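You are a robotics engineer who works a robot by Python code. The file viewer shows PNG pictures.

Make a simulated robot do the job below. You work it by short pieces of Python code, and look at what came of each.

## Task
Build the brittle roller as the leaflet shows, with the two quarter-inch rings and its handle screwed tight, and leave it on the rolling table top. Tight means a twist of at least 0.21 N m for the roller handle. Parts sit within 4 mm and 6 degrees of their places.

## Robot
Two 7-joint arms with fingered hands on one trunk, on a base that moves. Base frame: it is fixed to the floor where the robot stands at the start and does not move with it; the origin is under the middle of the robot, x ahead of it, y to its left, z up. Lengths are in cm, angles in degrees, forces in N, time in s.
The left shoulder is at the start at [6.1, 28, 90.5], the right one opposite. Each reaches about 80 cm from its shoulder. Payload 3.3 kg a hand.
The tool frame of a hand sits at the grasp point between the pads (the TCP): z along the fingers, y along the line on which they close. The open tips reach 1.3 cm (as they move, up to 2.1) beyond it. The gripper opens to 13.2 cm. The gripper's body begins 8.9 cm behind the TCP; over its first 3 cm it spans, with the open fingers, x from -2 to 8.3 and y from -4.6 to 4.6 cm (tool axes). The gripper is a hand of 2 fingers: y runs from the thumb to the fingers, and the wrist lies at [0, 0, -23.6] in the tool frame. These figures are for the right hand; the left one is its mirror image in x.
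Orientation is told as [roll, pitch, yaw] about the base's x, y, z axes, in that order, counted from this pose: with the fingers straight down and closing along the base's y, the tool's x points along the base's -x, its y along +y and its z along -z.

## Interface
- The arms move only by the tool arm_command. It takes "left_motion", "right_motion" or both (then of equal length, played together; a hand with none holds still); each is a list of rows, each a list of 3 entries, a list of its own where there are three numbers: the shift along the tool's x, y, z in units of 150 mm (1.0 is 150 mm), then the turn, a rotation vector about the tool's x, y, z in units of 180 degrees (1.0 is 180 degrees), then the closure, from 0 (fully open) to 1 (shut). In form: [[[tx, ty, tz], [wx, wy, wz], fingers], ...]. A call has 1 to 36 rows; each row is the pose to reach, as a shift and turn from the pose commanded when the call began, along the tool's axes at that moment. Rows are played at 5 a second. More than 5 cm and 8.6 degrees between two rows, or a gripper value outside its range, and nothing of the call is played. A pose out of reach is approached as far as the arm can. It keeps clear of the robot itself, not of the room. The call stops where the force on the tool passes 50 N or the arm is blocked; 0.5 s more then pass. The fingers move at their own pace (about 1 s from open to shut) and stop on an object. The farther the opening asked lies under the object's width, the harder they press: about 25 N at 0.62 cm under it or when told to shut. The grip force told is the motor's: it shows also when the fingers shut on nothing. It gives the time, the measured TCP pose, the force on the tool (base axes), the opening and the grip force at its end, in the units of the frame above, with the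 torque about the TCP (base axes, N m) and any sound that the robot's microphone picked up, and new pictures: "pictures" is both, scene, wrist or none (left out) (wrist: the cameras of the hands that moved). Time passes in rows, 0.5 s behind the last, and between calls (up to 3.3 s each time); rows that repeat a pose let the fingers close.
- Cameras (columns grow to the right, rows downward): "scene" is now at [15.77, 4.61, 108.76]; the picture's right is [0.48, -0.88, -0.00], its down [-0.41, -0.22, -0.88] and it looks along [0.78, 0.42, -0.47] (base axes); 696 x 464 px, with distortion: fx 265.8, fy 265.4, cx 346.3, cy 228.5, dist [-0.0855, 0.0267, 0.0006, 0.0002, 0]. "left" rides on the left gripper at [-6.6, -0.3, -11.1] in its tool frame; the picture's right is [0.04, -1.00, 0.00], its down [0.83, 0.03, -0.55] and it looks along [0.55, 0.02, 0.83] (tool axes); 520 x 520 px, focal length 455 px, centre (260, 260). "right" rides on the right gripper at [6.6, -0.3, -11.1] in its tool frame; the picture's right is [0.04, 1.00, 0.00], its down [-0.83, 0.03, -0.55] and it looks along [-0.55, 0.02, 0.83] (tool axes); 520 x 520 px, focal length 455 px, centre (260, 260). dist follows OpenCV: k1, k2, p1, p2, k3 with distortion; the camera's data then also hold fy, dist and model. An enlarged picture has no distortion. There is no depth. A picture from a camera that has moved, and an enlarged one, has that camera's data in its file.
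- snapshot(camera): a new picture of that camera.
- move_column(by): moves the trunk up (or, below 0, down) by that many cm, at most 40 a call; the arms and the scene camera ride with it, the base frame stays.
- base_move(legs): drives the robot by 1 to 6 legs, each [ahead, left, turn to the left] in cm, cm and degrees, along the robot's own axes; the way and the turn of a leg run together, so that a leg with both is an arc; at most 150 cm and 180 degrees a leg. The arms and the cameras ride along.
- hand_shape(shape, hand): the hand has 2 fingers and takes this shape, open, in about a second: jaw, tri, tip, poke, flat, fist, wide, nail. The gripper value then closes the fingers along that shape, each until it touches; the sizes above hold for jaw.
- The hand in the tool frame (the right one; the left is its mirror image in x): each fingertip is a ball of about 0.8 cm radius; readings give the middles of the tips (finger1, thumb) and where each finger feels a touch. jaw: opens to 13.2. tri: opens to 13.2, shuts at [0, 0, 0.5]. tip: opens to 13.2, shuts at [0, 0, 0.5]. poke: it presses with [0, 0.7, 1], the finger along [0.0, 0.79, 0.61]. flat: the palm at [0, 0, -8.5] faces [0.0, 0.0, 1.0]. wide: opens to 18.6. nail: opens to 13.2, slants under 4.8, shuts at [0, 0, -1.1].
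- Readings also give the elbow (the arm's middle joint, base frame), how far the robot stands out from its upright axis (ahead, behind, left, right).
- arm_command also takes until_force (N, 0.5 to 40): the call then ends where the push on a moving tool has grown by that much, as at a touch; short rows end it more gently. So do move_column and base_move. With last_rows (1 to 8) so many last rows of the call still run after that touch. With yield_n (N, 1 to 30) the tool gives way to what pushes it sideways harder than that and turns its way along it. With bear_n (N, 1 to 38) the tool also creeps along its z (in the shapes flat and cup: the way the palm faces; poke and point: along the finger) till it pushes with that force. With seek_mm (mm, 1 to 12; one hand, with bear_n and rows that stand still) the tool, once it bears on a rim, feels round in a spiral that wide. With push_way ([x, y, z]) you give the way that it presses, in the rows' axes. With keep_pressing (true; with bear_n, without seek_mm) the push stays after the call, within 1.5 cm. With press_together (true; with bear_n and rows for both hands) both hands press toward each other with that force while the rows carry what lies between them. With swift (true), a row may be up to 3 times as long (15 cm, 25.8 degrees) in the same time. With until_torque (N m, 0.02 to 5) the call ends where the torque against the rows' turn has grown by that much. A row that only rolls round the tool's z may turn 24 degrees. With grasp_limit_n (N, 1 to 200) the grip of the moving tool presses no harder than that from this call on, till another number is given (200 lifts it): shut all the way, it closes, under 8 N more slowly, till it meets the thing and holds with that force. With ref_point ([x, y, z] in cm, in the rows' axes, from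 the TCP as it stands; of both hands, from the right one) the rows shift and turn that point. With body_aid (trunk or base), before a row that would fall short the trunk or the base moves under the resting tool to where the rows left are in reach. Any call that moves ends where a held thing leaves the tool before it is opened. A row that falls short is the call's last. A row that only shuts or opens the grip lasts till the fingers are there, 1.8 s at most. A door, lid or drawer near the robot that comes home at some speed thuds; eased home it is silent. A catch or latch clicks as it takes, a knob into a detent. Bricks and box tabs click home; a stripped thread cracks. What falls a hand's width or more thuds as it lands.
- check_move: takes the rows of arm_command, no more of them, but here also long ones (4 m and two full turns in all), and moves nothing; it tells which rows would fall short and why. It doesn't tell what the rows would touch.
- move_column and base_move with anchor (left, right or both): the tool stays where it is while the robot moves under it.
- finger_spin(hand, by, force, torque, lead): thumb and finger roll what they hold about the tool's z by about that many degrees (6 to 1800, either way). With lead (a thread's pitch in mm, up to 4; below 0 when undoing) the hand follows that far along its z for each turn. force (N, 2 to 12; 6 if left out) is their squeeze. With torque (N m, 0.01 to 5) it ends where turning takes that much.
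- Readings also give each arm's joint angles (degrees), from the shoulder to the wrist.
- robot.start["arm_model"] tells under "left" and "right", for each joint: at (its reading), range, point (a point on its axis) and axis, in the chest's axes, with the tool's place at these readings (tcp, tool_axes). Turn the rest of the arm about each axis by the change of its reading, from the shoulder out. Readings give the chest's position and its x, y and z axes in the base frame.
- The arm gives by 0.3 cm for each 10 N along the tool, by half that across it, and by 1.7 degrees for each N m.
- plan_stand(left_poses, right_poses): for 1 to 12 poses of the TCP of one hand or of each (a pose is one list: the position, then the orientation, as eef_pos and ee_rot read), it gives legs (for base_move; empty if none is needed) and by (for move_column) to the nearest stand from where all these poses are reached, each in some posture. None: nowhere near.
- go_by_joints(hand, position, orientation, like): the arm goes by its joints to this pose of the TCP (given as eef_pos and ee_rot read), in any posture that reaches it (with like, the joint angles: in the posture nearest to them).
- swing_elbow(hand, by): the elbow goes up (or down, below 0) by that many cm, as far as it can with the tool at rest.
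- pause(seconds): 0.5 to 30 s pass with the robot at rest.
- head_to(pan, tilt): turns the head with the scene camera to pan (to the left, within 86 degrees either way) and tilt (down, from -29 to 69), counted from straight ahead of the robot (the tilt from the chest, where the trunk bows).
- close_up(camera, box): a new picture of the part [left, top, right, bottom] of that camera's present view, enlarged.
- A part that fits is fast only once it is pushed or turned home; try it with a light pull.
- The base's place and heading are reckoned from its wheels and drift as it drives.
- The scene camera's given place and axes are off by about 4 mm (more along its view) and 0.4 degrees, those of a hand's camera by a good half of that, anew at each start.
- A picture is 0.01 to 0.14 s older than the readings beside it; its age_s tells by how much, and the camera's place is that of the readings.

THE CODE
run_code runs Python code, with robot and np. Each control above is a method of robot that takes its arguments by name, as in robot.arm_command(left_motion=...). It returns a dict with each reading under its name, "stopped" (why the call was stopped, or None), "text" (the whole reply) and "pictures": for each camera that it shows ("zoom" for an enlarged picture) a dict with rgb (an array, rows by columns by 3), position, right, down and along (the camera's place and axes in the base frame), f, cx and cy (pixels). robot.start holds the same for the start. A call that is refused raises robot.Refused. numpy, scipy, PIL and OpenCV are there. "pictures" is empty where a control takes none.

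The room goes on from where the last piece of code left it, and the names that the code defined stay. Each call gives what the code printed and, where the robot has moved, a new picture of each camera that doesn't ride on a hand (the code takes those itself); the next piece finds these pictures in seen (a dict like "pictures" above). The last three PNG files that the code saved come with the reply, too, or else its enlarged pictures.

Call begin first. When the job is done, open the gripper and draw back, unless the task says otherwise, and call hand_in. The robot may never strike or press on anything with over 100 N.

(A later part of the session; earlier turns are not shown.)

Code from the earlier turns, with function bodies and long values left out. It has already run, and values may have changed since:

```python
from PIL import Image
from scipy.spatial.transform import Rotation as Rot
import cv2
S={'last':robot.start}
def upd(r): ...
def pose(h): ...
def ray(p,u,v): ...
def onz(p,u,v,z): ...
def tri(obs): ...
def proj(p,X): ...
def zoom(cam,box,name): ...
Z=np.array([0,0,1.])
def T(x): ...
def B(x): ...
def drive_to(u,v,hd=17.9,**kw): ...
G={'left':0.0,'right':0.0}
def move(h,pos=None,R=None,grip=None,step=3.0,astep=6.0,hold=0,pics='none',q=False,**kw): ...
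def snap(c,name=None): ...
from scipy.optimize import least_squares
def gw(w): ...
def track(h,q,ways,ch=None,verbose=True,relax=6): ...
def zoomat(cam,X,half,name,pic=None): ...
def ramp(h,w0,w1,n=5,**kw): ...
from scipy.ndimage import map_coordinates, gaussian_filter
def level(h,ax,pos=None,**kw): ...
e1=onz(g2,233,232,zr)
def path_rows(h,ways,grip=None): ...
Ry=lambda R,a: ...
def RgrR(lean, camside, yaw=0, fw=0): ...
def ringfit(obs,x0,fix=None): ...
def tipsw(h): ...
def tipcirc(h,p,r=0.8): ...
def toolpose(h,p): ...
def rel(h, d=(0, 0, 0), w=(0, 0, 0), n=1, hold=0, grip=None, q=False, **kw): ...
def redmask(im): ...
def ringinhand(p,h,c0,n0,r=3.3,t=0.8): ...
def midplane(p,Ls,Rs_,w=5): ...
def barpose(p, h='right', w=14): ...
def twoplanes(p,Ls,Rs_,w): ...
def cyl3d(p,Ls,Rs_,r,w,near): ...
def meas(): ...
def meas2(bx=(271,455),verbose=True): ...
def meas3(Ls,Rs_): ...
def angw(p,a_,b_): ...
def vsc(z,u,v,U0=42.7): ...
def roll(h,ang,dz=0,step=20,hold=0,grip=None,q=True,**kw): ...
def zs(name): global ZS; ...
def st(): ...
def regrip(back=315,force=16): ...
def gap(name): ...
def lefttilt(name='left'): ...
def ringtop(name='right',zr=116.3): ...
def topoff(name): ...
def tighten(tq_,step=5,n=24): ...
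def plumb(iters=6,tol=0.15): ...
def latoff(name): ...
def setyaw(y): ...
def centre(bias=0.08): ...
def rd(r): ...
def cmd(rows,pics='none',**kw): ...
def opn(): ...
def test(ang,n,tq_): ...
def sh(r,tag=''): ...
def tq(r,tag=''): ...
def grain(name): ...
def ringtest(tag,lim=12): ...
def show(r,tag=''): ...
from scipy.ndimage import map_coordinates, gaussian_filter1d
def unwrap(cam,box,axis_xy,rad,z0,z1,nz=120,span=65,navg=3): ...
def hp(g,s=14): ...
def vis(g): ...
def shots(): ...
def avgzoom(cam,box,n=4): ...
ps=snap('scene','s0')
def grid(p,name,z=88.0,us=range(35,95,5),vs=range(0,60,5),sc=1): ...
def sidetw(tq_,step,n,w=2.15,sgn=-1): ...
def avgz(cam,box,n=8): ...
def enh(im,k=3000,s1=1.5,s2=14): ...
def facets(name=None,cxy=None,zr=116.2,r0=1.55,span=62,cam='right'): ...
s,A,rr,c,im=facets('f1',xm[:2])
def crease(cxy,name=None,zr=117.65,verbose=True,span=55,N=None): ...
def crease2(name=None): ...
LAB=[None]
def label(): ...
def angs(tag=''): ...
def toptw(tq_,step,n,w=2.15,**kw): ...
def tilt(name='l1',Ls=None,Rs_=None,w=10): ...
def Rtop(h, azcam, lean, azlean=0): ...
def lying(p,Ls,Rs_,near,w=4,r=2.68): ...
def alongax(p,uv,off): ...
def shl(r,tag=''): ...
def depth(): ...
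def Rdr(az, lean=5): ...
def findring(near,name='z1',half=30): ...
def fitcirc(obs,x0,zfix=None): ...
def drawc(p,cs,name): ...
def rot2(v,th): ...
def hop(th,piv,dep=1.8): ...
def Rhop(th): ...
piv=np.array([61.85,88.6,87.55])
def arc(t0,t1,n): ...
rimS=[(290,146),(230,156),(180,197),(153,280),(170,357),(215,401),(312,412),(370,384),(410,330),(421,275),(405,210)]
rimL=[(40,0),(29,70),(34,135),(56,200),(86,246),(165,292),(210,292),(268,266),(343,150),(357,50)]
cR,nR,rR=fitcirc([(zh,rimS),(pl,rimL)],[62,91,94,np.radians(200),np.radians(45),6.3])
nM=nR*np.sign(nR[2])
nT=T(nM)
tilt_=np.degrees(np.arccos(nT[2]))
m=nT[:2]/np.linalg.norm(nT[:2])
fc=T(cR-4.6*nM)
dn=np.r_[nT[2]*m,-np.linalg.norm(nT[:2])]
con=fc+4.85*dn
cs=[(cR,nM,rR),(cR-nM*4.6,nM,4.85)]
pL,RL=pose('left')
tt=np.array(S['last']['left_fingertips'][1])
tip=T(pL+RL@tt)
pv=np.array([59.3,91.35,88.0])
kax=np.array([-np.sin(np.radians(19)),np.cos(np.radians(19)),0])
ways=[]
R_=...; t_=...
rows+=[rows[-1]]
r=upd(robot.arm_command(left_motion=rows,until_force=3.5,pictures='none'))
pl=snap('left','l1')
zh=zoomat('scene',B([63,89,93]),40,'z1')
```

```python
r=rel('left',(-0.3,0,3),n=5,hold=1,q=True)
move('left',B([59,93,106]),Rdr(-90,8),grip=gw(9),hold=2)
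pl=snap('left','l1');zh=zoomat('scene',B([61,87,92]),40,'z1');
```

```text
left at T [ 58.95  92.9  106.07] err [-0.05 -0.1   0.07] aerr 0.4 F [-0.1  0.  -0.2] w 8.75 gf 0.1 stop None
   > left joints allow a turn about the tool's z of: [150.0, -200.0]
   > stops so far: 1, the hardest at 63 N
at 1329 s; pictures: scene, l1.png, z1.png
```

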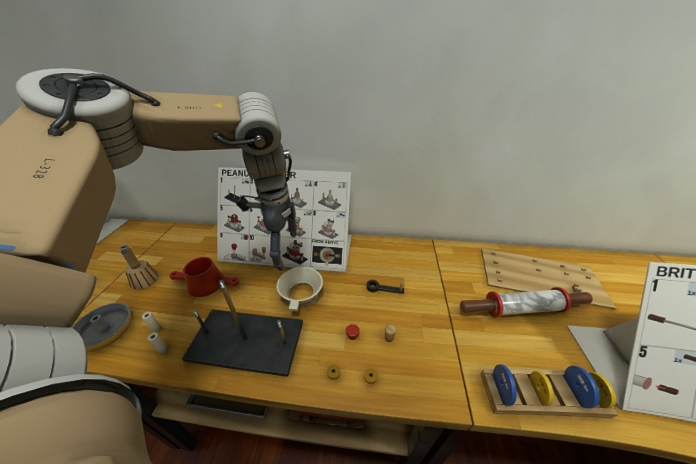

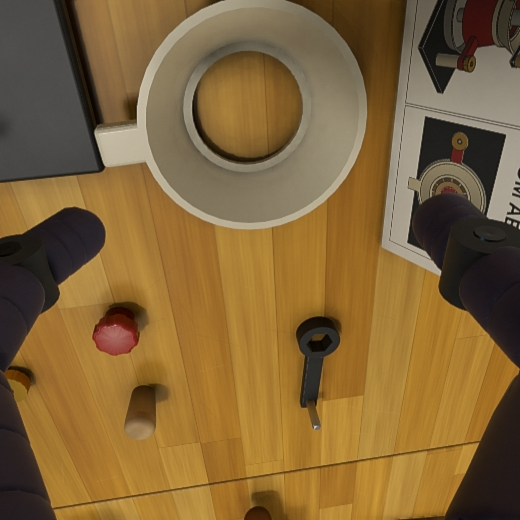

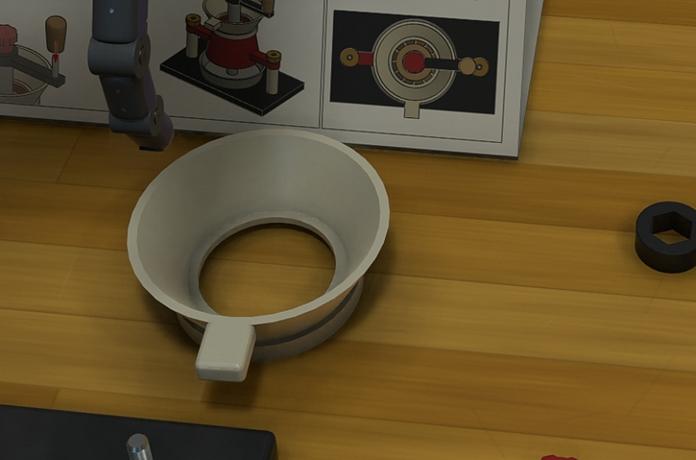

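```python
rimS=[(285,128),(215,139),(160,172),(128,243),(152,293),(190,315),(280,321),(340,298),(378,255),(390,212),(372,162),(330,135)]
rimL=[(137,110),(150,60),(185,20),(330,22),(358,62),(367,110),(355,160),(320,205),(250,229),(190,212),(152,172)]
cR,nR,rR=fitcirc([(zh,rimS),(pl,rimL)],[61,90,93,0.1,np.radians(89),6.3]);cT=T(cR)
tb=T(onz(zh,220,370,cT[2]));tb2=T(onz(pl,98,146,cT[2]));print('tab az',[np.degrees(np.arctan2(*(t-cT)[1::-1])).round(1) for t in (tb,tb2)],tb.round(1))
rimO=[T(onz(ps,*uv,cT[2])) for uv in [(225.7,298),(230,286),(239,280),(251,278),(263,282),(268,291),(264,302),(254,310),(244,312.5)]]
so=least_squares(lambda x:np.linalg.norm(np.array(rimO)[:,:2]-x[:2],axis=1)-x[2],[61,87,6.2]);tbo=T(onz(ps,229,316,cT[2]));print('OLD rim',so.x.round(2),'tab',tbo.round(1),np.degrees(np.arctan2(tbo[1]-so.x[1],tbo[0]-so.x[0])))
print('refs now: leaflet corner',T(onz(zh,517,158,88)).round(1),T(onz(pl,383,246,88)).round(1),'cap',T(onz(pl,116,334,90.3)).round(1),'plate corner',T(onz(zh,275,432,89)).round(1),'old plate corner',T(onz(ps,233.5,329.5,89)).round(1))
```

```text
c [60.79 91.63 91.86] az -175.8 el 91.4 r 6.51 rms 0.158
tab az [np.float64(-175.0), np.float64(-178.8)] [52.1 90.9 91.9]
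OLD rim [61.71 87.15  6.58] tab [54.  89.8 91.9] 161.03219221135896
refs now: leaflet corner [70.4 80.  88. ] [70.9 80.3 88. ] cap [49.5 76.5 90.3] plate corner [51.2 88.4 89. ] old plate corner [51.5 88.5 89. ]
at 1329 s; pictures: none, as the robot has not moved
```

```python
CN=np.array([60.8,91.6]);CO=np.array([61.4,86.9]);aN=183.0;aO=161.0
def tabp(c,a,z,r=7.9): return np.array([c[0]+r*np.cos(np.radians(a)),c[1]+r*np.sin(np.radians(a)),z])
def Rtab(a): return Rtop('left',a,0,0)
print('posts',[T(onz(seen['scene'],*uv,89)).round(0) for uv in [(280,341),(243,335),(205,330)]])
track('left',S['last']['left_joint angles'],[(B([56,91,106]),Rtop('left',-135,5)),(B(tabp(CN,aN,99)),Rtab(aN)),(B(tabp(CN,aN,92.2)),Rtab(aN)),(B(tabp(CO,aO,92.2)),Rtab(aO))])
move('left',B([57,89,106]),Rtop('left',-135,5),grip=gw(4.2),q=True)
move('left',B(tabp(CN,aN,99)+[1,-1,3]),Rtab(aN),q=True)
move('left',B(tabp(CN,aN,97)),Rtab(aN),hold=2)
pl=snap('left','l1');
```

```text
posts [array([45., 92., 89.]), array([ 45., 102.,  89.]), array([ 45., 112.,  89.])]
   [ 56.  91. 106.] m13 err0.0 cl 70.0 [ 124.   45. -130.   97.  -70.   16.  -64.] elbow [ 41. 106. 141.]
   [53. 91. 99.] m14 err0.0 cl 70.1 [ 112.   47. -127.   99.  -67.   11. -105.] elbow [ 42. 107. 136.]
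   [53. 91. 92.] m18 err0.0 cl 70.2 [  98.   47. -122.   93.  -63.    4. -108.] elbow [ 43. 106. 132.]
   [54. 89. 92.] m21 err0.0 cl 68.5 [  98.   43. -122.   89.  -63.    6. -130.] elbow [ 43. 104. 132.]
left at T [52.81 91.18 96.99] err [-0.1  -0.   -0.01] aerr 0.3 F [-0.2 -0.8 -0.5] w 4.23 gf 0.1 stop None
   > left joints allow a turn about the tool's z of: [70.0, -280.0]
   > stops so far: 1, the hardest at 63 N
at 1335 s; pictures: scene, l1.png
```

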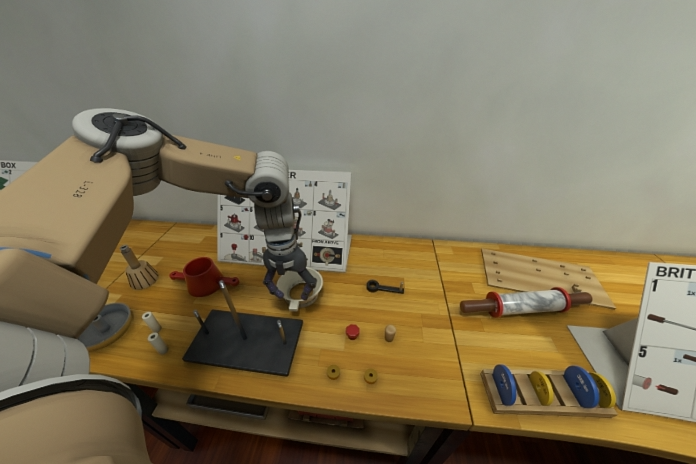

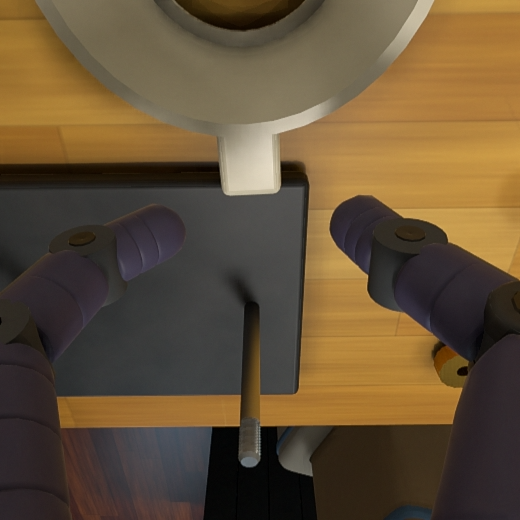

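```python
te,e=tri([(zh,221,368),(pl,252.5,192)]);tr_,e2=tri([(zh,232,319),(pl,248.5,135)]);print(T(te).round(2),e,T(tr_).round(2),e2)
zt_=(T(te)[2]+T(tr_)[2])/2;a_=T(onz(pl,252.5,192,zt_));b_=T(onz(pl,248.5,135,zt_));print(a_.round(2),b_.round(2))
g_=a_*0.58+b_*0.42;g_[2]=zt_+0.1
move('left',B(g_),Rtab(aN),step=0.8,hold=2,until_force=3)
snap('left','l0');zoomat('scene',B([54,90,92]),24,'z1');
```

```text
[52.07 91.15 91.95] [0.3198125286855657, 0.3198125286855924] [54.45 91.29 92.32] [0.3164711921057522, 0.3164711921057675]
[52.05 91.46 92.13] [54.29 91.6  92.13]
left at T [53.17 91.56 92.12] err [ 0.18  0.04 -0.11] aerr 0.5 F [ 0.8 -0.9  0.2] w 4.23 gf 0.0 stop None
   > left joints allow a turn about the tool's z of: [70.0, -290.0]
   > stops so far: 1, the hardest at 63 N
at 1337 s; pictures: scene, l0.png, z1.png
```

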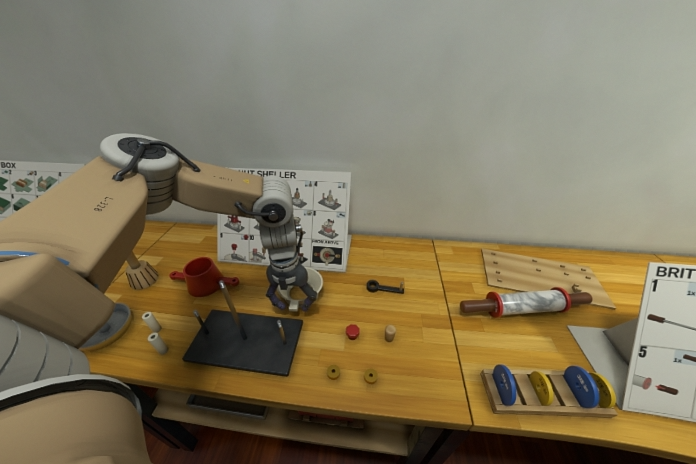

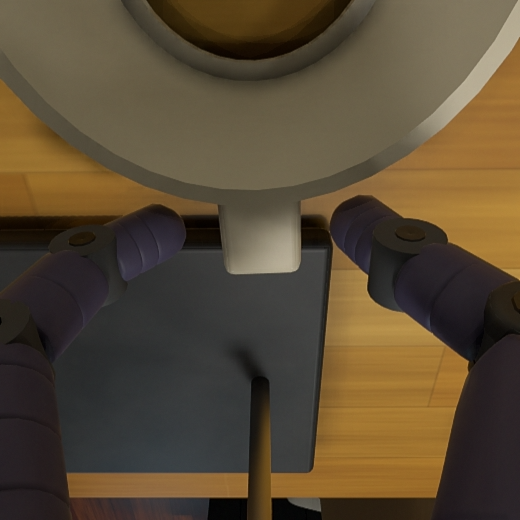

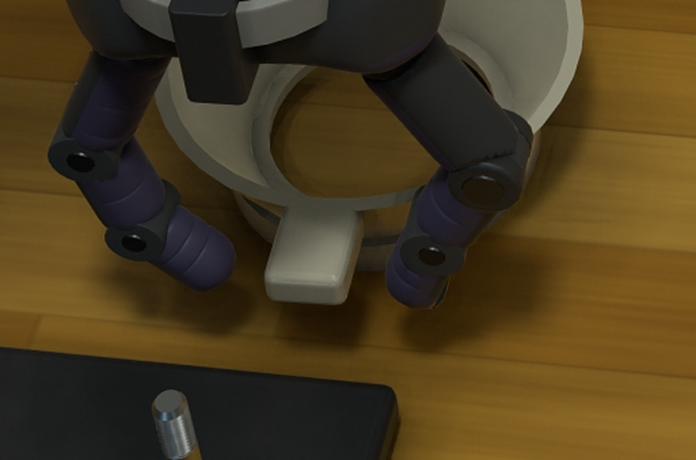

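```python
rel('left',(-0.2,0,0.1),n=1,hold=1,q=True)
r=ramp('left',4.2,2.7,3,grasp_limit_n=4)
r=rel('left',grip=gw(1.8),hold=3,q=True,grasp_limit_n=4);shl(r)
r=upd(robot.pause(seconds=0.5));shl(r)
snap('left','l0')
if r.get('left_touch') and None not in r['left_touch'] and np.linalg.norm(r['left_contact_force'])<3.5:
    p0=T(pose('left')[0]);rr0=p0[:2]-CN;ways=[]
    for t in np.linspace(0,1,17)[1:]:
        da=(aO-aN)*t;c_=CN+(CO-CN)*t;q_=c_+rot2(rr0,da);ways.append((B([q_[0],q_[1],p0[2]]),Rtab(aN+da),1))
    rows=path_rows('left',ways);rows+=[rows[-1]]
    r=upd(robot.arm_command(left_motion=rows,until_force=4,pictures='none'));shl(r);print(T(pose('left')[0]).round(2))
    snap('left','l1')
```

```text
w 2.59 None
 t 1340.9 w 2.14 gf 3.8 tips [[0.02, 1.71, 0.42], [0.08, -1.75, 0.35]] touch [[-0.08, 1.01, 0.37], [0.02, -1.27, 0.41]] F [-0.7 -0.3  0.3] Tq [-0.03  0.04 -0.03] None
 t 1341.4 w 2.14 gf 4.1 tips [[0.02, 1.71, 0.42], [0.08, -1.75, 0.35]] touch [[-0.01, 1.05, 0.36], [-0.04, -1.18, 0.45]] F [-0.8  0.4  0.7] Tq [ 0.01 -0.    0.03] None
 t 1345.0 w 2.15 gf 4.0 tips [[0.02, 1.71, 0.42], [0.08, -1.75, 0.35]] touch [[0.09, 1.05, 0.45], [-0.06, -1.05, 0.4]] F [ 0.5  0.  -0.8] Tq [-0.   -0.01  0.02] None
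[54.13 89.88 92.26]
at 1345 s; pictures: scene, l0.png, l1.png
```

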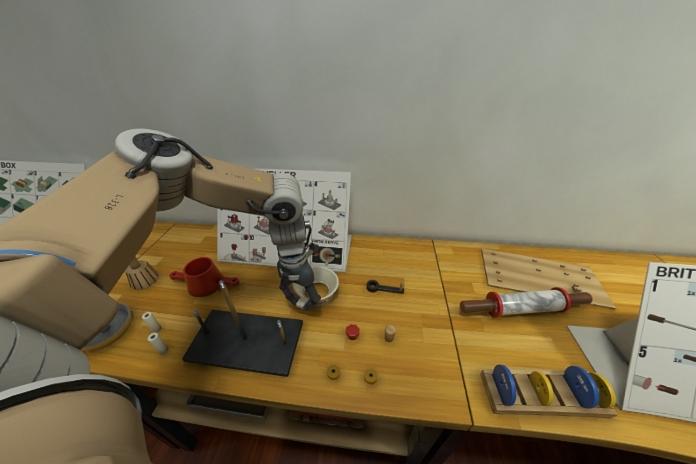

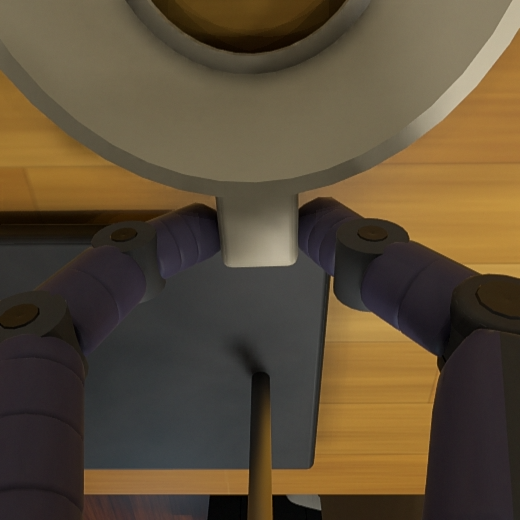

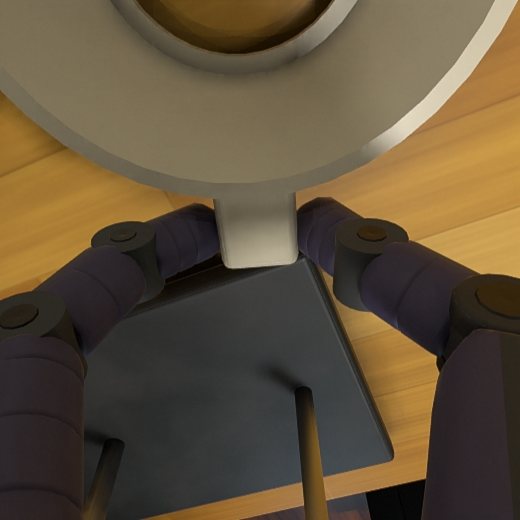

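```python
r=ramp('left',2.0,4.2,5);rel('left',(0,0,11),n=7,hold=0,q=True)
move('left',B([57,82,104]),Rtop('left',-140,4),grip=gw(5.6),q=True)
Rc_=Rtop('left',-93.5,0)
track('left',S['last']['left_joint angles'],[(B([65.5,72,97]),Rc_),(B([65.5,72,89.6]),Rc_),(B([61.7,72,89.6]),Rtop('left',-78,0))])
move('left',B([63,73,101]),Rc_,hold=2)
pl=snap('left','l1');zh=zoomat('scene',B([61,80,92]),50,'z1');
```

```text
w 4.34 None
   [66. 72. 97.] m0 err4.6 cl 51.7 [  98.    1. -147.   37.  -43.   49.  -13.] elbow [ 42.  84. 131.]
   [66. 72. 90.] m0 err5.3 cl 51.9 [  90.    2. -147.   37.  -36.   43.   -9.] elbow [ 42.  85. 128.]
   [62. 72. 90.] m0 err4.2 cl 50.9 [  87.   -2. -147.   31.  -45.   44.   -1.] elbow [ 41.  83. 126.]
left at T [ 62.26  74.17 101.28] err [-0.74  1.17  0.28] aerr 5.4 F [0.  0.1 0.2] w 5.66 gf 0.0 stop None
   > left hand out of reach, approached as far as the arm can: row 8 (row 8: joint 3 at its end (1 is at the shoulder); short by 1.3 cm and 5.0 degrees)
   > left joints allow a turn about the tool's z of: [140.0, -220.0]
   > stops so far: 1, the hardest at 63 N
at 1354 s; pictures: scene, l1.png, z1.png
```

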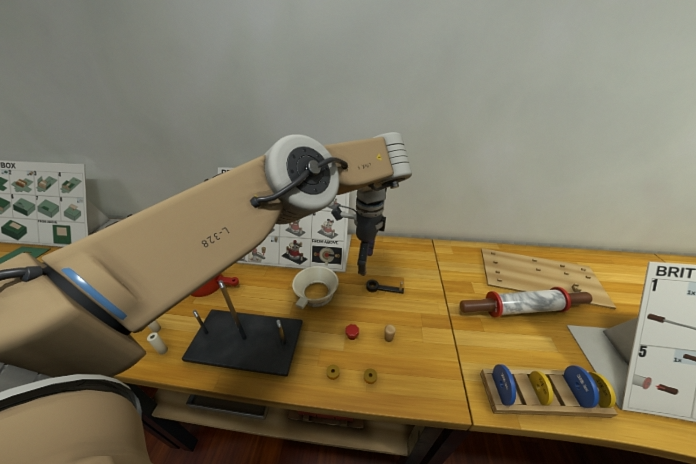

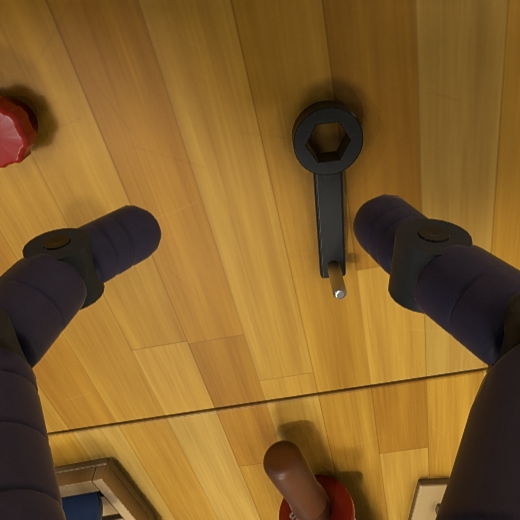

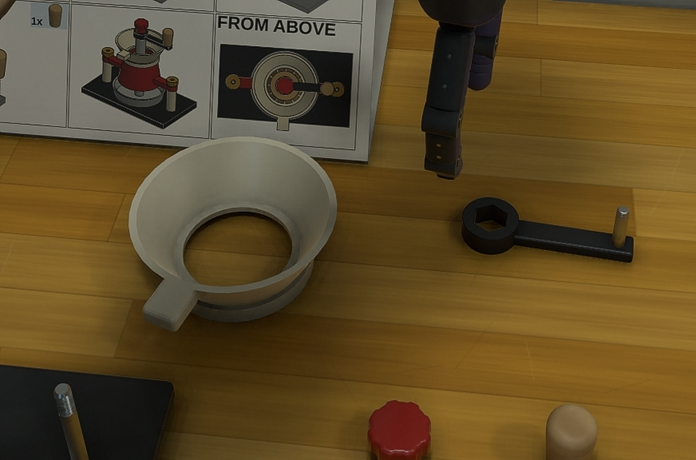

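```python
move('left',B([59,76,103]),Rtop('left',-93.5,6),hold=1,q=True)
r=drive_to(2.5,52,S['last']['robot x, y, heading'][2],anchor='left');print(r['robot x, y, heading'],r['stopped'],T(np.r_[r['robot x, y, heading'][:2],0]),T(pose('left')[0]),r['left_joint angles'])
upd(robot.head_to(pan=35,tilt=36))
Rc_=Rtop('left',-93.5,2)
track('left',S['last']['left_joint angles'],[(B([65.5,72,97]),Rc_),(B([65.5,72,89.6]),Rc_),(B([61.7,72,89.6]),Rtop('left',-78,2))])
move('left',B([64.8,72,96]),Rc_,hold=2)
pl=snap('left','l1');zh=zoomat('scene',B([61,76,92]),45,'z1');
```

```text
[-13.48, 50.49, -4.7] None [ 2.69094307 52.18916866  0.        ] [ 58.88326448  76.30544977 103.07      ] [112.2, 53.6, -116.5, 89.3, -78.0, 7.7, -36.5]
   [66. 72. 97.] m13 err0.0 cl 50.7 [  98.   29. -128.   46.  -67.   27.  -49.] elbow [ 45.  78. 132.]
   [66. 72. 90.] m19 err0.0 cl 49.4 [  86.   24. -127.   34.  -61.   27.  -52.] elbow [ 44.  76. 126.]
   [62. 72. 90.] m20 err0.0 cl 50.1 [  88.   36. -116.   59.  -64.   11.  -29.] elbow [ 44.  82. 128.]
left at T [64.79 72.16 95.84] err [-0.01  0.16 -0.16] aerr 0.2 F [ 0.3  0.7 -1.2] w 5.66 gf 0.1 stop None
   > left joints allow a turn about the tool's z of: [140.0, -240.0]
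   > stops so far: 1, the hardest at 63 N
at 1363 s; pictures: scene, l1.png, z1.png
```

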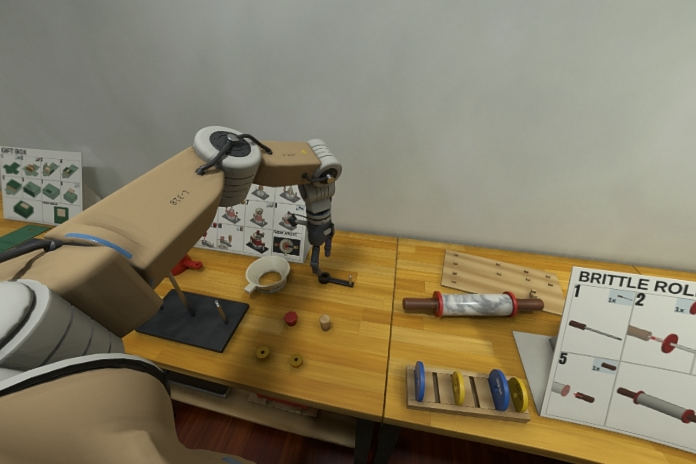

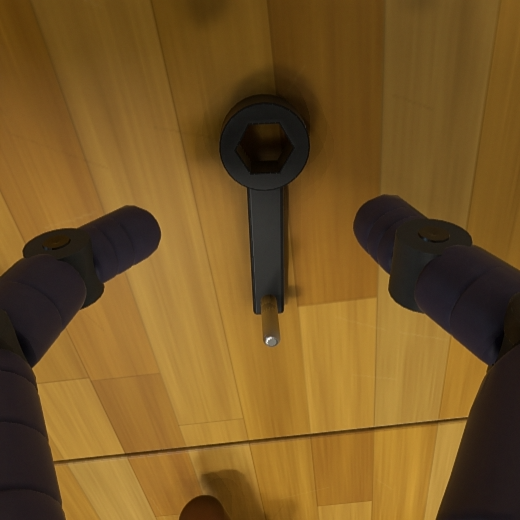

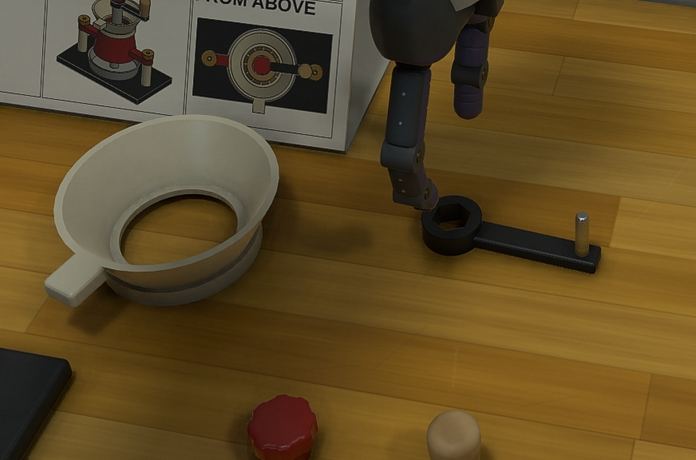

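```python
hb,e=tri([(zh,452,214),(pl,265,146)]);po,e2=tri([(zh,583,215),(pl,271,342)]);print('hub',T(hb).round(2),e,'post',T(po).round(2),e2)
zh_,zp_=T(hb)[2],T(po)[2]
hN=T(onz(zh,452,214,zh_));pN=T(onz(zh,583,215,zp_));hO=T(onz(ps,297.7,300.7,zh_));pO=T(onz(ps,323.5,292.5,zp_))
off=np.mean([T(onz(zh,282,420,90.3))-T(onz(ps,276.5,335.3,90.3)),T(onz(zh,346,151,88))-T(onz(ps,278,280.5,88))],0)
aN_=np.degrees(np.arctan2(*(pN-hN)[1::-1]));aO_=np.degrees(np.arctan2(*(pO-hO)[1::-1]));dl=(hO+off-hN)[:2];print('now',hN.round(1),aN_,'old',hO.round(1),aO_,'off',off.round(2),'shift',dl.round(2))
hL=T(onz(pl,265,146,zh_));print(hL)
move('left',B([hL[0],hL[1],89.75]),Rc_,step=0.8,hold=2,until_force=3)
snap('left','l0')
r=ramp('left',5.6,3.9,3,grasp_limit_n=4)
r=rel('left',grip=gw(2.95),hold=3,q=True,grasp_limit_n=4);shl(r)
r=upd(robot.pause(seconds=0.5));shl(r)
if r.get('left_touch') and None not in r['left_touch'] and np.linalg.norm(r['left_contact_force'])<4 and np.linalg.norm(dl)<5 and abs(aO_-aN_)<25:
    r=rel('left',(dl[0],dl[1],0.05),w=(0,0,aO_-aN_),n=14,hold=1,q=True,until_force=4);shl(r);print(T(pose('left')[0]).round(2))
snap('left','l1');
```

```text
hub [65.6  71.97 88.85] [0.2822132527983169, 0.2822132527983205] post [64.85 63.67 91.45] [0.10270313907594487, 0.1027031390759469]
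now [65.8 71.8 88.8] -96.09796971285961 old [62.  71.8 88.8] -80.8009642268978 off [-0.2   0.26  0.  ] shift [-4.01  0.29]
[65.44082648 72.21508566 88.84973715]
left at T [65.69 72.06 89.81] err [ 0.25 -0.16  0.06] aerr 0.2 F [-0.3 -0.  -0.5] w 5.66 gf 0.0 stop None
   > left joints allow a turn about the tool's z of: [140.0, -240.0]
   > stops so far: 1, the hardest at 63 N
w 3.98 None
 t 1369.6 w 3.19 gf 3.0 tips [[0.01, 2.31, 0.51], [0.03, -2.54, 0.49]] touch [[-0.3, 1.71, 0.54], [-0.14, -1.73, 0.53]] F [ 1.  -0.4  0.4] Tq [-0.03 -0.02  0.01] None
 t 1370.2 w 3.18 gf 2.3 tips [[0.01, 2.31, 0.51], [0.03, -2.54, 0.49]] touch [[-0.33, 1.83, 0.5], [-0.2, -1.87, 0.53]] F [0.1 0.4 0.3] Tq [0.04 0.02 0.02] None
 t 1372.4 w 2.91 gf 0.1 tips [[0.01, 2.31, 0.51], [0.01, -2.39, 0.48]] touch None F [ 0.5  0.  -0.2] Tq [-0.01 -0.01  0.04] stopped in row 9 (left hand): the held thing left the tool; the commanded pose is now the measured one
[63.19 72.14 89.87]
at 1372 s; pictures: scene, l0.png, l1.png
```

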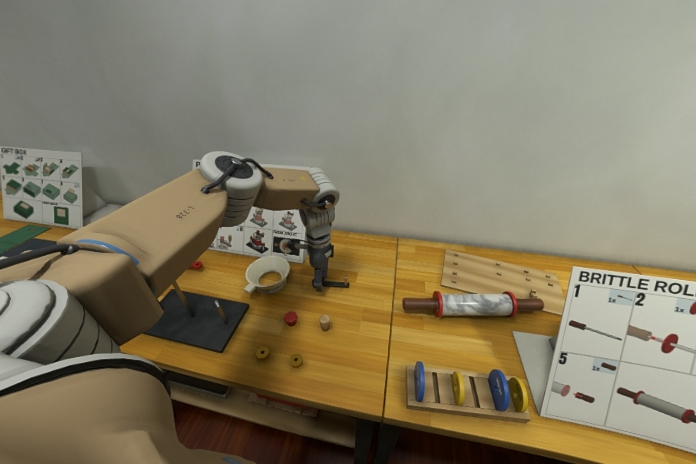

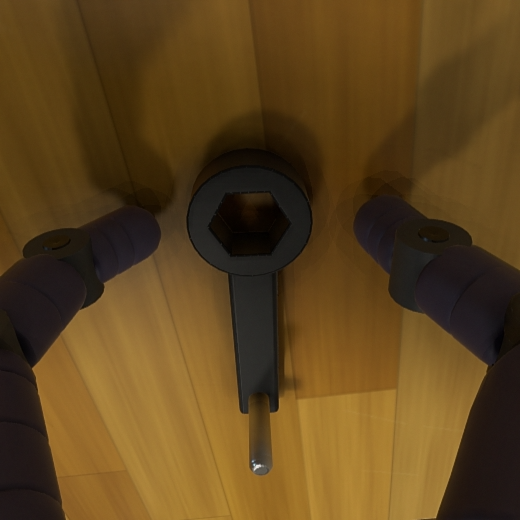

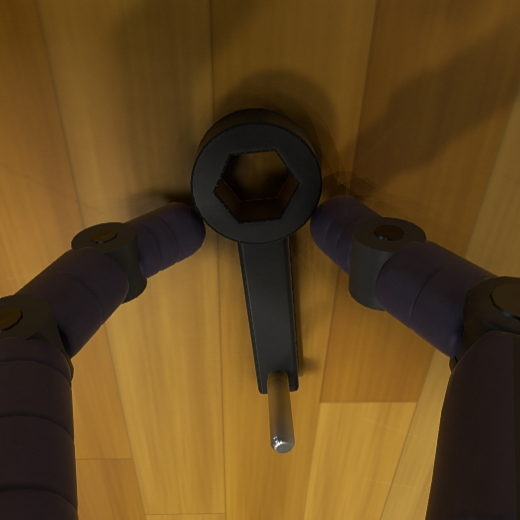

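```python
G['left']=gw(2.95);r=ramp('left',3.0,5.6,4);rel('left',(0,0,12),n=6,hold=0,q=True)
move('left',B([48,74,112]),Rtop('left',-90,12),grip=gw(9),hold=1,grasp_limit_n=200)
upd(robot.head_to(pan=23,tilt=38))
pn=snap('scene','s1')
def ortho(p,z=88.5,u0=32,u1=92,v0=-5,v1=135,sc=7):
    U,V=np.meshgrid(np.arange(u1,u0,-1/sc),np.arange(v1,v0,-1/sc),indexing='ij');a=np.radians(17.9)
    X=np.stack([np.cos(a)*U-np.sin(a)*V,np.sin(a)*U+np.cos(a)*V,np.full(U.shape,z)],-1)-np.array(p['position'])
    d=X@np.array(p['along']);x=X@np.array(p['right'])/d;y=X@np.array(p['down'])/d;r2=x*x+y*y;k=1-0.0855*r2+0.0267*r2*r2
    return cv2.remap(p['rgb'],(346.3+265.8*x*k).astype(np.float32),(228.5+265.4*y*k).astype(np.float32),cv2.INTER_CUBIC)
Image.fromarray(np.vstack([ortho(ps),ortho(pn)])).save('cmp.png')
```

```text
w 5.46 None
left at T [ 48.12  74.03 112.  ] err [0.12 0.03 0.  ] aerr 0.3 F [-0.6  0.3  0. ] w 8.81 gf 0.1 stop None
   > left joints allow a turn about the tool's z of: [170.0, -170.0]
   > stops so far: 1, the hardest at 63 N
at 1380 s; pictures: scene, s1.png, cmp.png
```

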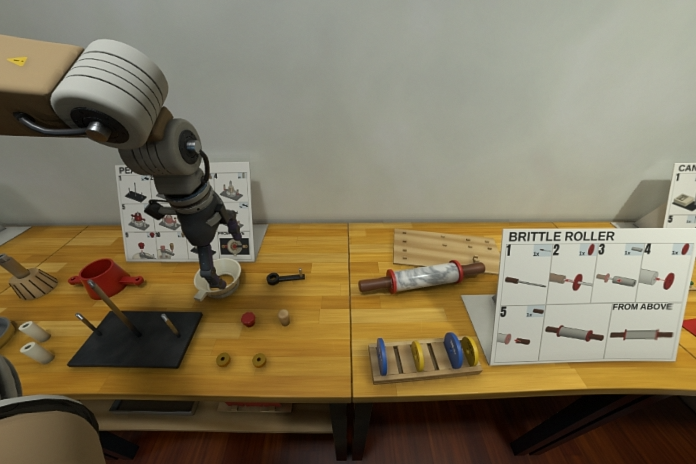

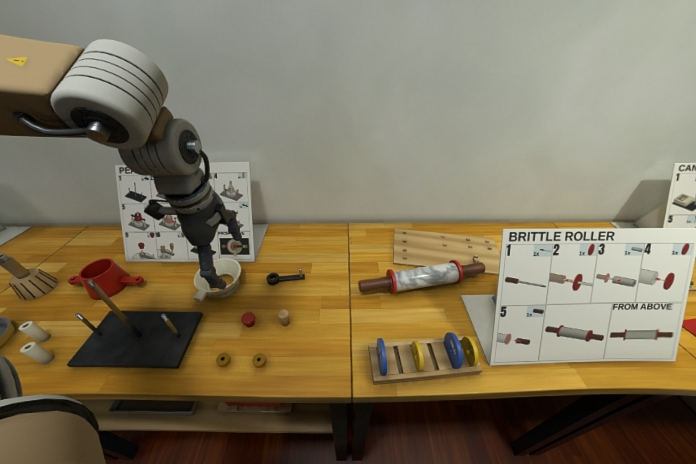

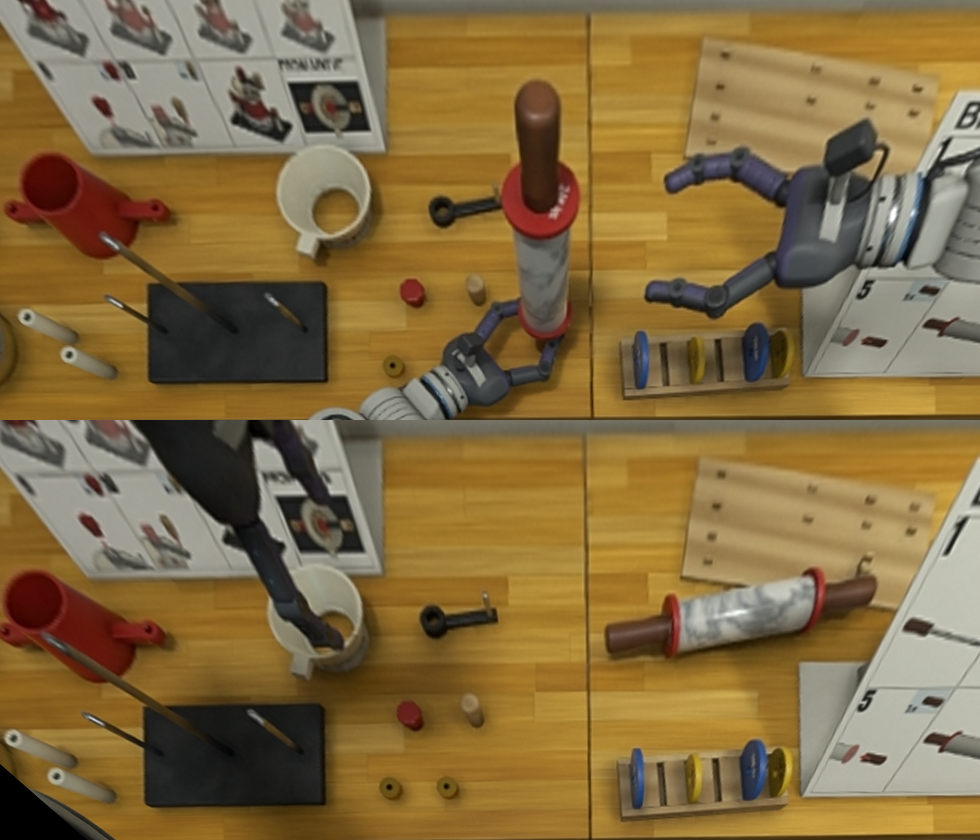

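```python
def rimscan(im,x0,x1,y0,y1,thr,name,up=False):
    R_=gaussian_filter(im[...,0].astype(float),0.8);xs=np.arange(x0,x1);ys=[]
    for x in xs:
        col=R_[y0:y1,x];j=np.argmin(col) if False else None
        k=np.where((col[:-1]<thr)&(col[1:]>=thr))[0];k=k[-1] if len(k) else 0
        ys.append(y0+k+(thr-col[k])/(col[k+1]-col[k]+1e-9))
    ys=np.array(ys);pts=np.c_[xs,ys];e=cv2.fitEllipseDirect(pts.astype(np.float32))
    return pts,e
f0=np.array(Image.open('f0.png').convert('RGB'));print(f0.shape)
pts,e=rimscan(f0,70,415,170,300,170,'x');print(e)
co=np.polyfit(pts[:,0]-242,pts[:,1],6);res=pts[:,1]-np.polyval(co,pts[:,0]-242)
v=np.array(Image.fromarray(f0[170:370,50:450]).resize((1200,600),Image.BICUBIC))
for x,r_ in zip(pts[:,0],res): cv2.circle(v,(int((x-50+0.5)*3),int(np.clip(80+r_*30,0,599))),2,(255,255,255),-1)
Image.fromarray(v).save('ph0.png')
```

```text
(520, 520, 3)
((241.27532958984375, 222.99407958984375), (123.94715118408203, 329.7660217285156), 95.88957214355469)
at 1380 s; pictures: ph0.png
```

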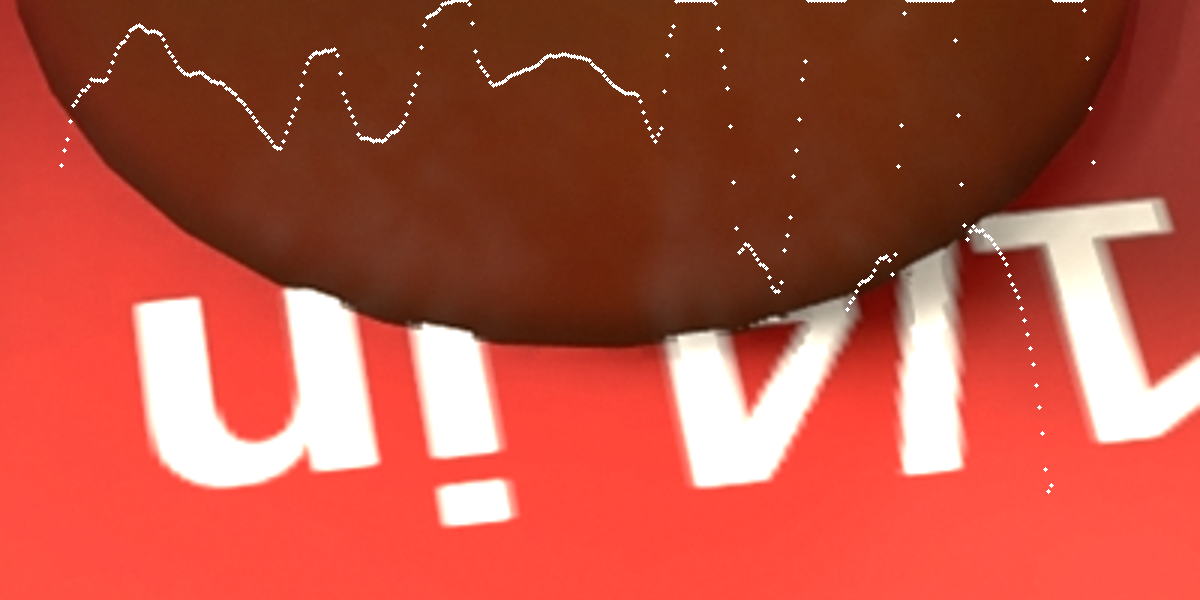

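```python
print(type(s),getattr(s,'shape',None),A.shape,rr.shape,LAB[0].shape,LAB[0].sum())
r=drive_to(3,36,S['last']['robot x, y, heading'][2],anchor='left') if 0 else None
Rv=Rdr(-80,35);azv=np.radians(-80);dvv=np.array([np.cos(azv),np.sin(azv),0])
tg=np.array([59.5,44.5,91.4])-T(Rv[:,2])*3.5;print(tg)
track('left',S['last']['left_joint angles'],[(B([52,60,110]),Rdr(-85,20)),(B(tg+[0,0,6]),Rv),(B(tg),Rv)]);
```

```text
<class 'numpy.ndarray'> (450, 497, 3) (497,) (450,) (1440,) 76.65
[57.52298117 44.15139824 94.26703216]
   [ 52.  60. 110.] m12 err0.0 cl 38.9 [ 131.   24. -127.  115.  -66.    8.   21.] elbow [ 39.  78. 147.]
   [ 58.  44. 100.] m12 err0.0 cl 21.9 [ 102.  -11. -126.   66.  -71.   -7.   21.] elbow [ 38.  59. 134.]
   [58. 44. 94.] m12 err0.0 cl 21.6 [  90.  -11. -121.   56.  -71.  -18.   14.] elbow [ 38.  59. 128.]
at 1380 s; pictures: none, as the robot has not moved
```

```python
Rv=Rdr(-80,32);tg=np.array([59.5,44.3,91.4])-T(Rv[:,2])*4.2
move('left',B([52,60,110]),Rdr(-85,20),grip=gw(8),q=True)
move('left',B(tg+[0,0,6]),Rv,q=True)
move('left',B(tg),Rv,step=1.0,hold=2,until_force=4)
pl=snap('left','l1');
```

```text
left at T [57.22 43.91 95.01] err [-0.09 -0.    0.05] aerr 0.3 F [-0.5  0.5  0.5] w 7.98 gf 0.1 stop None
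   > left joints allow a turn about the tool's z of: [70.0, -180.0]
   > stops so far: 1, the hardest at 63 N
at 1388 s; pictures: scene, l1.png
```

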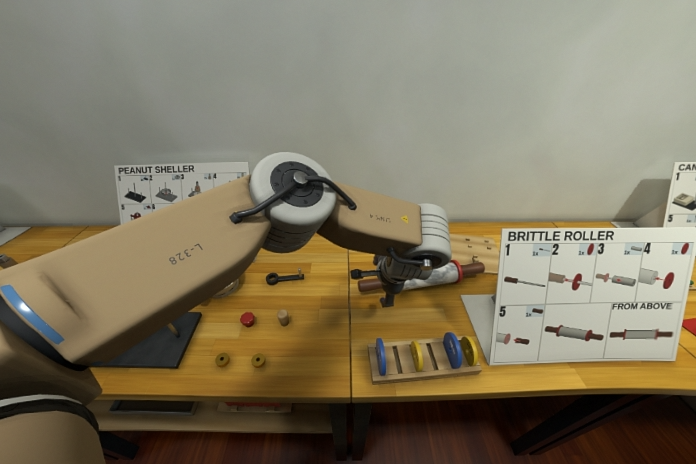

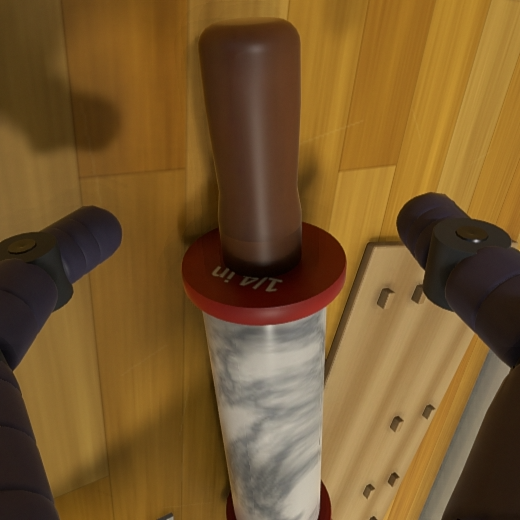

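```python
s_old,A_old,rr_old=s.copy(),A.copy(),rr.copy()
x,ax=lying(pl,[((205,325),(233,505))],[((326,320),(320,505))],B([61,36,91.4]),w=4);ax*=np.sign(T(ax)[1])
zr_=zoom('left',[170,190,360,380],'z1');sc_=520/190
rp=[((u-170)*sc_,(v-190)*sc_) for u,v in [(182,270),(186,252),(200,237),(214,229),(308,223),(328,233),(342,249),(346,264),(338,284),(318,298),(290,306),(260,309),(225,305),(196,291)]]
def rres(q):
    c_=x+ax*q[0]+e1*q[1]+e2*q[2];out=[]
    for uv in rp:
        o,d=ray(zr_,*uv);X=o+d*((c_-o)@ax)/(d@ax);out.append(np.linalg.norm(X-c_)-3.2)
    return out
e1=np.array(pl['position'])-x;e1-=ax*(e1@ax);e1/=np.linalg.norm(e1);e2=np.cross(ax,e1)
sq=least_squares(rres,[5,0,0]);c0=x+ax*sq.x[0]+e1*sq.x[1]+e2*sq.x[2];print(sq.x.round(2),np.round(sq.fun,2),T(c0).round(2))
Mx=np.stack([e1,e2,ax])
def virt(p):
    q=dict(p);q['position']=Mx@(np.array(p['position'])-c0)+[0,0,116.3]
    for k in('right','down','along'): q[k]=Mx@np.array(p[k])
    return q
_facets,_avgz=facets,avgz
def facets(name=None,cxy=None,zr=116.2,r0=1.55,span=62,cam='left'):
    p0=virt(robot.snapshot(camera='left')['pictures']['left']);o=np.array(p0['position'])
    c=np.r_[cxy,zr];a0=np.arctan2(o[1]-c[1],o[0]-c[0])
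    u_,v_=proj(p0,c+0.8*r0*np.array([np.cos(a0),np.sin(a0),0]));hw=48
    im,p=_avgz('left',[int(u_-hw),int(v_-hw),int(u_+hw),int(v_+hw)],8);p=virt(p)
    A=a0+np.radians(np.arange(-span,span+.01,0.25));rr=np.arange(-0.9,0.9,0.004)+r0
    X=np.stack([c[0]+rr[:,None]*np.cos(A),c[1]+rr[:,None]*np.sin(A),np.full((len(rr),len(A)),zr)],-1)-o
    d=X@np.array(p['along']);u=p['cx']+p['f']*(X@np.array(p['right']))/d;v=p['cy']+p['f']*(X@np.array(p['down']))/d
    return np.stack([map_coordinates(im[...,k],[v,u],order=1,mode='nearest') for k in range(3)],-1),A,rr,c,im
s_,A_,rr_,c_,im_=facets(None,[0,0],zr=117.65,span=55)
Image.fromarray(np.clip(s_*2.5,0,255).astype(np.uint8)).resize((900,700)).save('f2.png');Image.fromarray(np.clip(im_*2,0,255).astype(np.uint8)).save('f3.png')
```

```text
axis pt [60.9  35.98 91.46] dir [ 0.183 -0.983  0.008] (20, 20)
[5.44 0.6  0.1 ] [-0.02 -0.01  0.03  0.04  0.03 -0.04 -0.09 -0.03  0.07  0.08  0.   -0.02
 -0.02 -0.05] [59.69 41.3  91.99]
at 1388 s; pictures: z1.png, f2.png, f3.png
```

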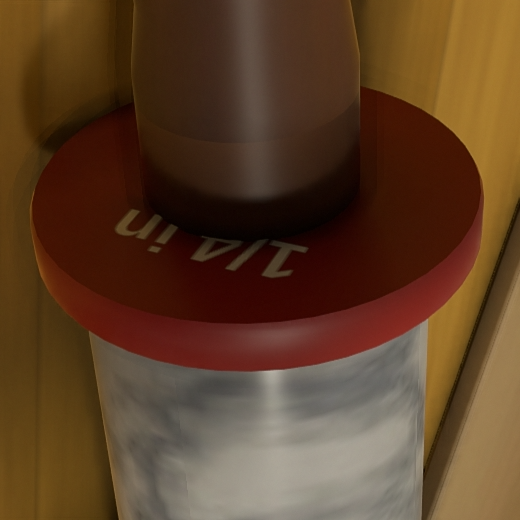

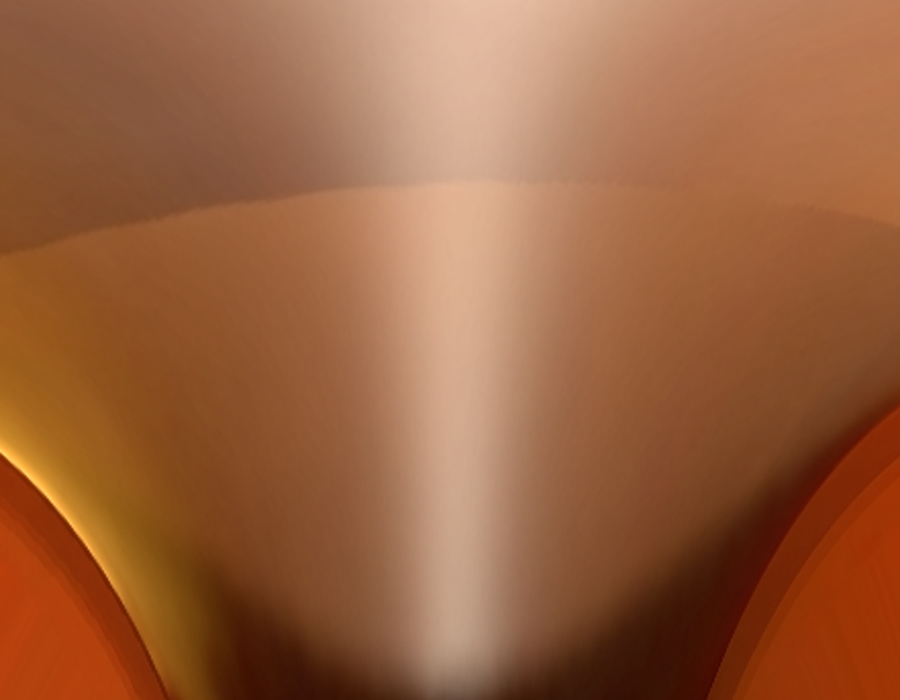

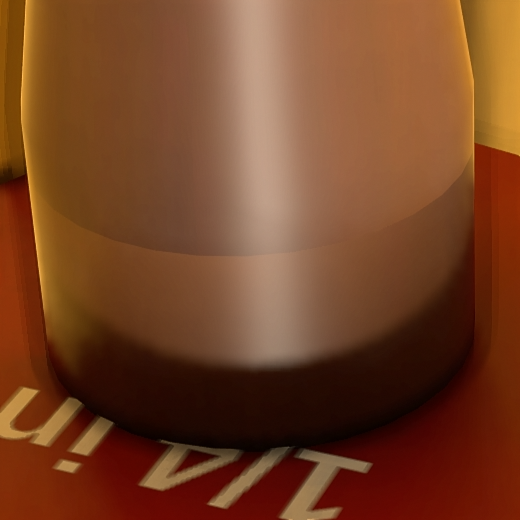

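```python
def trace(s_,A_,rr_,init,name):
    J=np.arange(len(A_));e0=np.polyval(np.polyfit(np.array(init)[:,0]*len(A_)/900,np.array(init)[:,1]*450/700,3),J)
    g=np.stack([gaussian_filter(np.log(s_[...,k]+2),(2.0,1.5),order=(1,0)) for k in range(3)],-1);off=np.arange(-7,7.01,0.5)
    x=A_-A_.mean();M=np.stack([np.ones_like(x),np.cos(x)-1,np.sin(x),np.cos(2*x)-1,np.sin(2*x)],1)
    for it in range(4):
        gg=np.stack([map_coordinates(g[...,k],[e0[None]+off[:,None],J[None]+0*off[:,None]],order=1) for k in range(3)],-1);gg-=(gg[:2].mean(0)+gg[-2:].mean(0))/2
        dirn=gaussian_filter1d(gg[10:19].mean(0),8,axis=0);wt=np.linalg.norm(dirn,axis=1);m=(gg*dirn[None]).sum(-1)/(wt+1e-12)
        w=np.clip(m-0.5*m.max(0),0,None);res=(w*off[:,None]).sum(0)/(w.sum(0)+1e-12);W=np.clip(wt/np.percentile(wt,70),0,1)**2
        if it<3: e0=M@np.linalg.lstsq(M*W[:,None],(e0+res)*W,rcond=None)[0]
    R_=rr_[0]+0.004*(e0+res);Pp=np.stack([R_*np.cos(A_),R_*np.sin(A_)],1)
    cc=least_squares(lambda q:(np.linalg.norm(Pp-q[:2],axis=1)-q[2])*W,[0,0,1.6]).x;At=np.unwrap(np.arctan2(Pp[:,1]-cc[1],Pp[:,0]-cc[0]))
    res=np.clip(res-gaussian_filter1d(res*W,40)/gaussian_filter1d(W,40),-2.5,2.5)
    amp={n:np.sum(W*res*np.exp(-1j*n*At))*2/W.sum() for n in range(20,46,2)};ph=np.degrees(-np.angle(amp[32]))/32%11.25
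    print('corner %.2f amp %.2f'%(ph,abs(amp[32])),'best N',max(amp,key=lambda n:abs(amp[n])),'circle',cc.round(2))
    v=np.clip(s_*2.5,0,255).astype(np.uint8).copy()
    for j in J: v[int(np.clip(50+res[j]*15,0,449)),j]=255*W[j]
    Image.fromarray(v).resize((900,700)).save(name+'.png');return ph,cc
init=[(0,258),(200,208),(400,183),(600,182),(800,205),(899,228)]
for k in range(2):
    s_,A_,rr_,c_,im_=facets(None,[0,0],zr=117.65,span=55);ph,cc=trace(s_,A_,rr_,init,'f2')
# lettering about the ring's own centre
im2,p2=_avgz('left',[170,190,360,380],4);p2=virt(p2);o=np.array(p2['position'])
AA=np.radians(np.arange(0,360,0.25));r2=np.arange(1.8,2.6,0.02)
def labprof(cx):
    X=np.stack([cx[0]+r2[:,None]*np.cos(AA),cx[1]+r2[:,None]*np.sin(AA),np.full((len(r2),len(AA)),116.3)],-1)-o
    d=X@np.array(p2['along']);u=p2['cx']+p2['f']*(X@np.array(p2['right']))/d;v=p2['cy']+p2['f']*(X@np.array(p2['down']))/d
    sL=np.stack([map_coordinates(im2[...,k],[v,u],order=1,mode='nearest') for k in range(3)],-1)
    return (sL[...,1]>35).astype(float).mean(0)*(np.cos(AA)>0.2)
for cx in ([0,0],cc[:2]):
    w=labprof(cx);ccor=np.array([np.sum(np.roll(LAB[0],k)*w) for k in range(1440)]);kk=ccor.argmax();print('centre',np.round(cx,2),'label shift',kk*0.25,'corr',(ccor.max()/np.linalg.norm(w)/np.linalg.norm(LAB[0])).round(2),'handle-ring',((ph-kk*0.25)%11.25).round(2))
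    pw=np.zeros((300,1440,3),np.uint8)
    for j in range(1440): pw[int(140-np.roll(LAB[0],kk)[j]*130):140,j]=(255,255,0);pw[int(290-w[j]*130):290,j]=255
Image.fromarray(np.roll(pw,720,1)[:,400:1040]).resize((1280,300)).save('lab.png')
```

```text
corner 8.58 amp 0.79 best N 32 circle [-0.45 -0.06  1.57]
corner 8.60 amp 0.82 best N 32 circle [-0.45 -0.06  1.57]
centre [0 0] label shift 63.25 corr 0.93 handle-ring 1.6
centre [-0.45 -0.06] label shift 71.0 corr 0.81 handle-ring 5.1
at 1388 s; pictures: f2.png, lab.png
```

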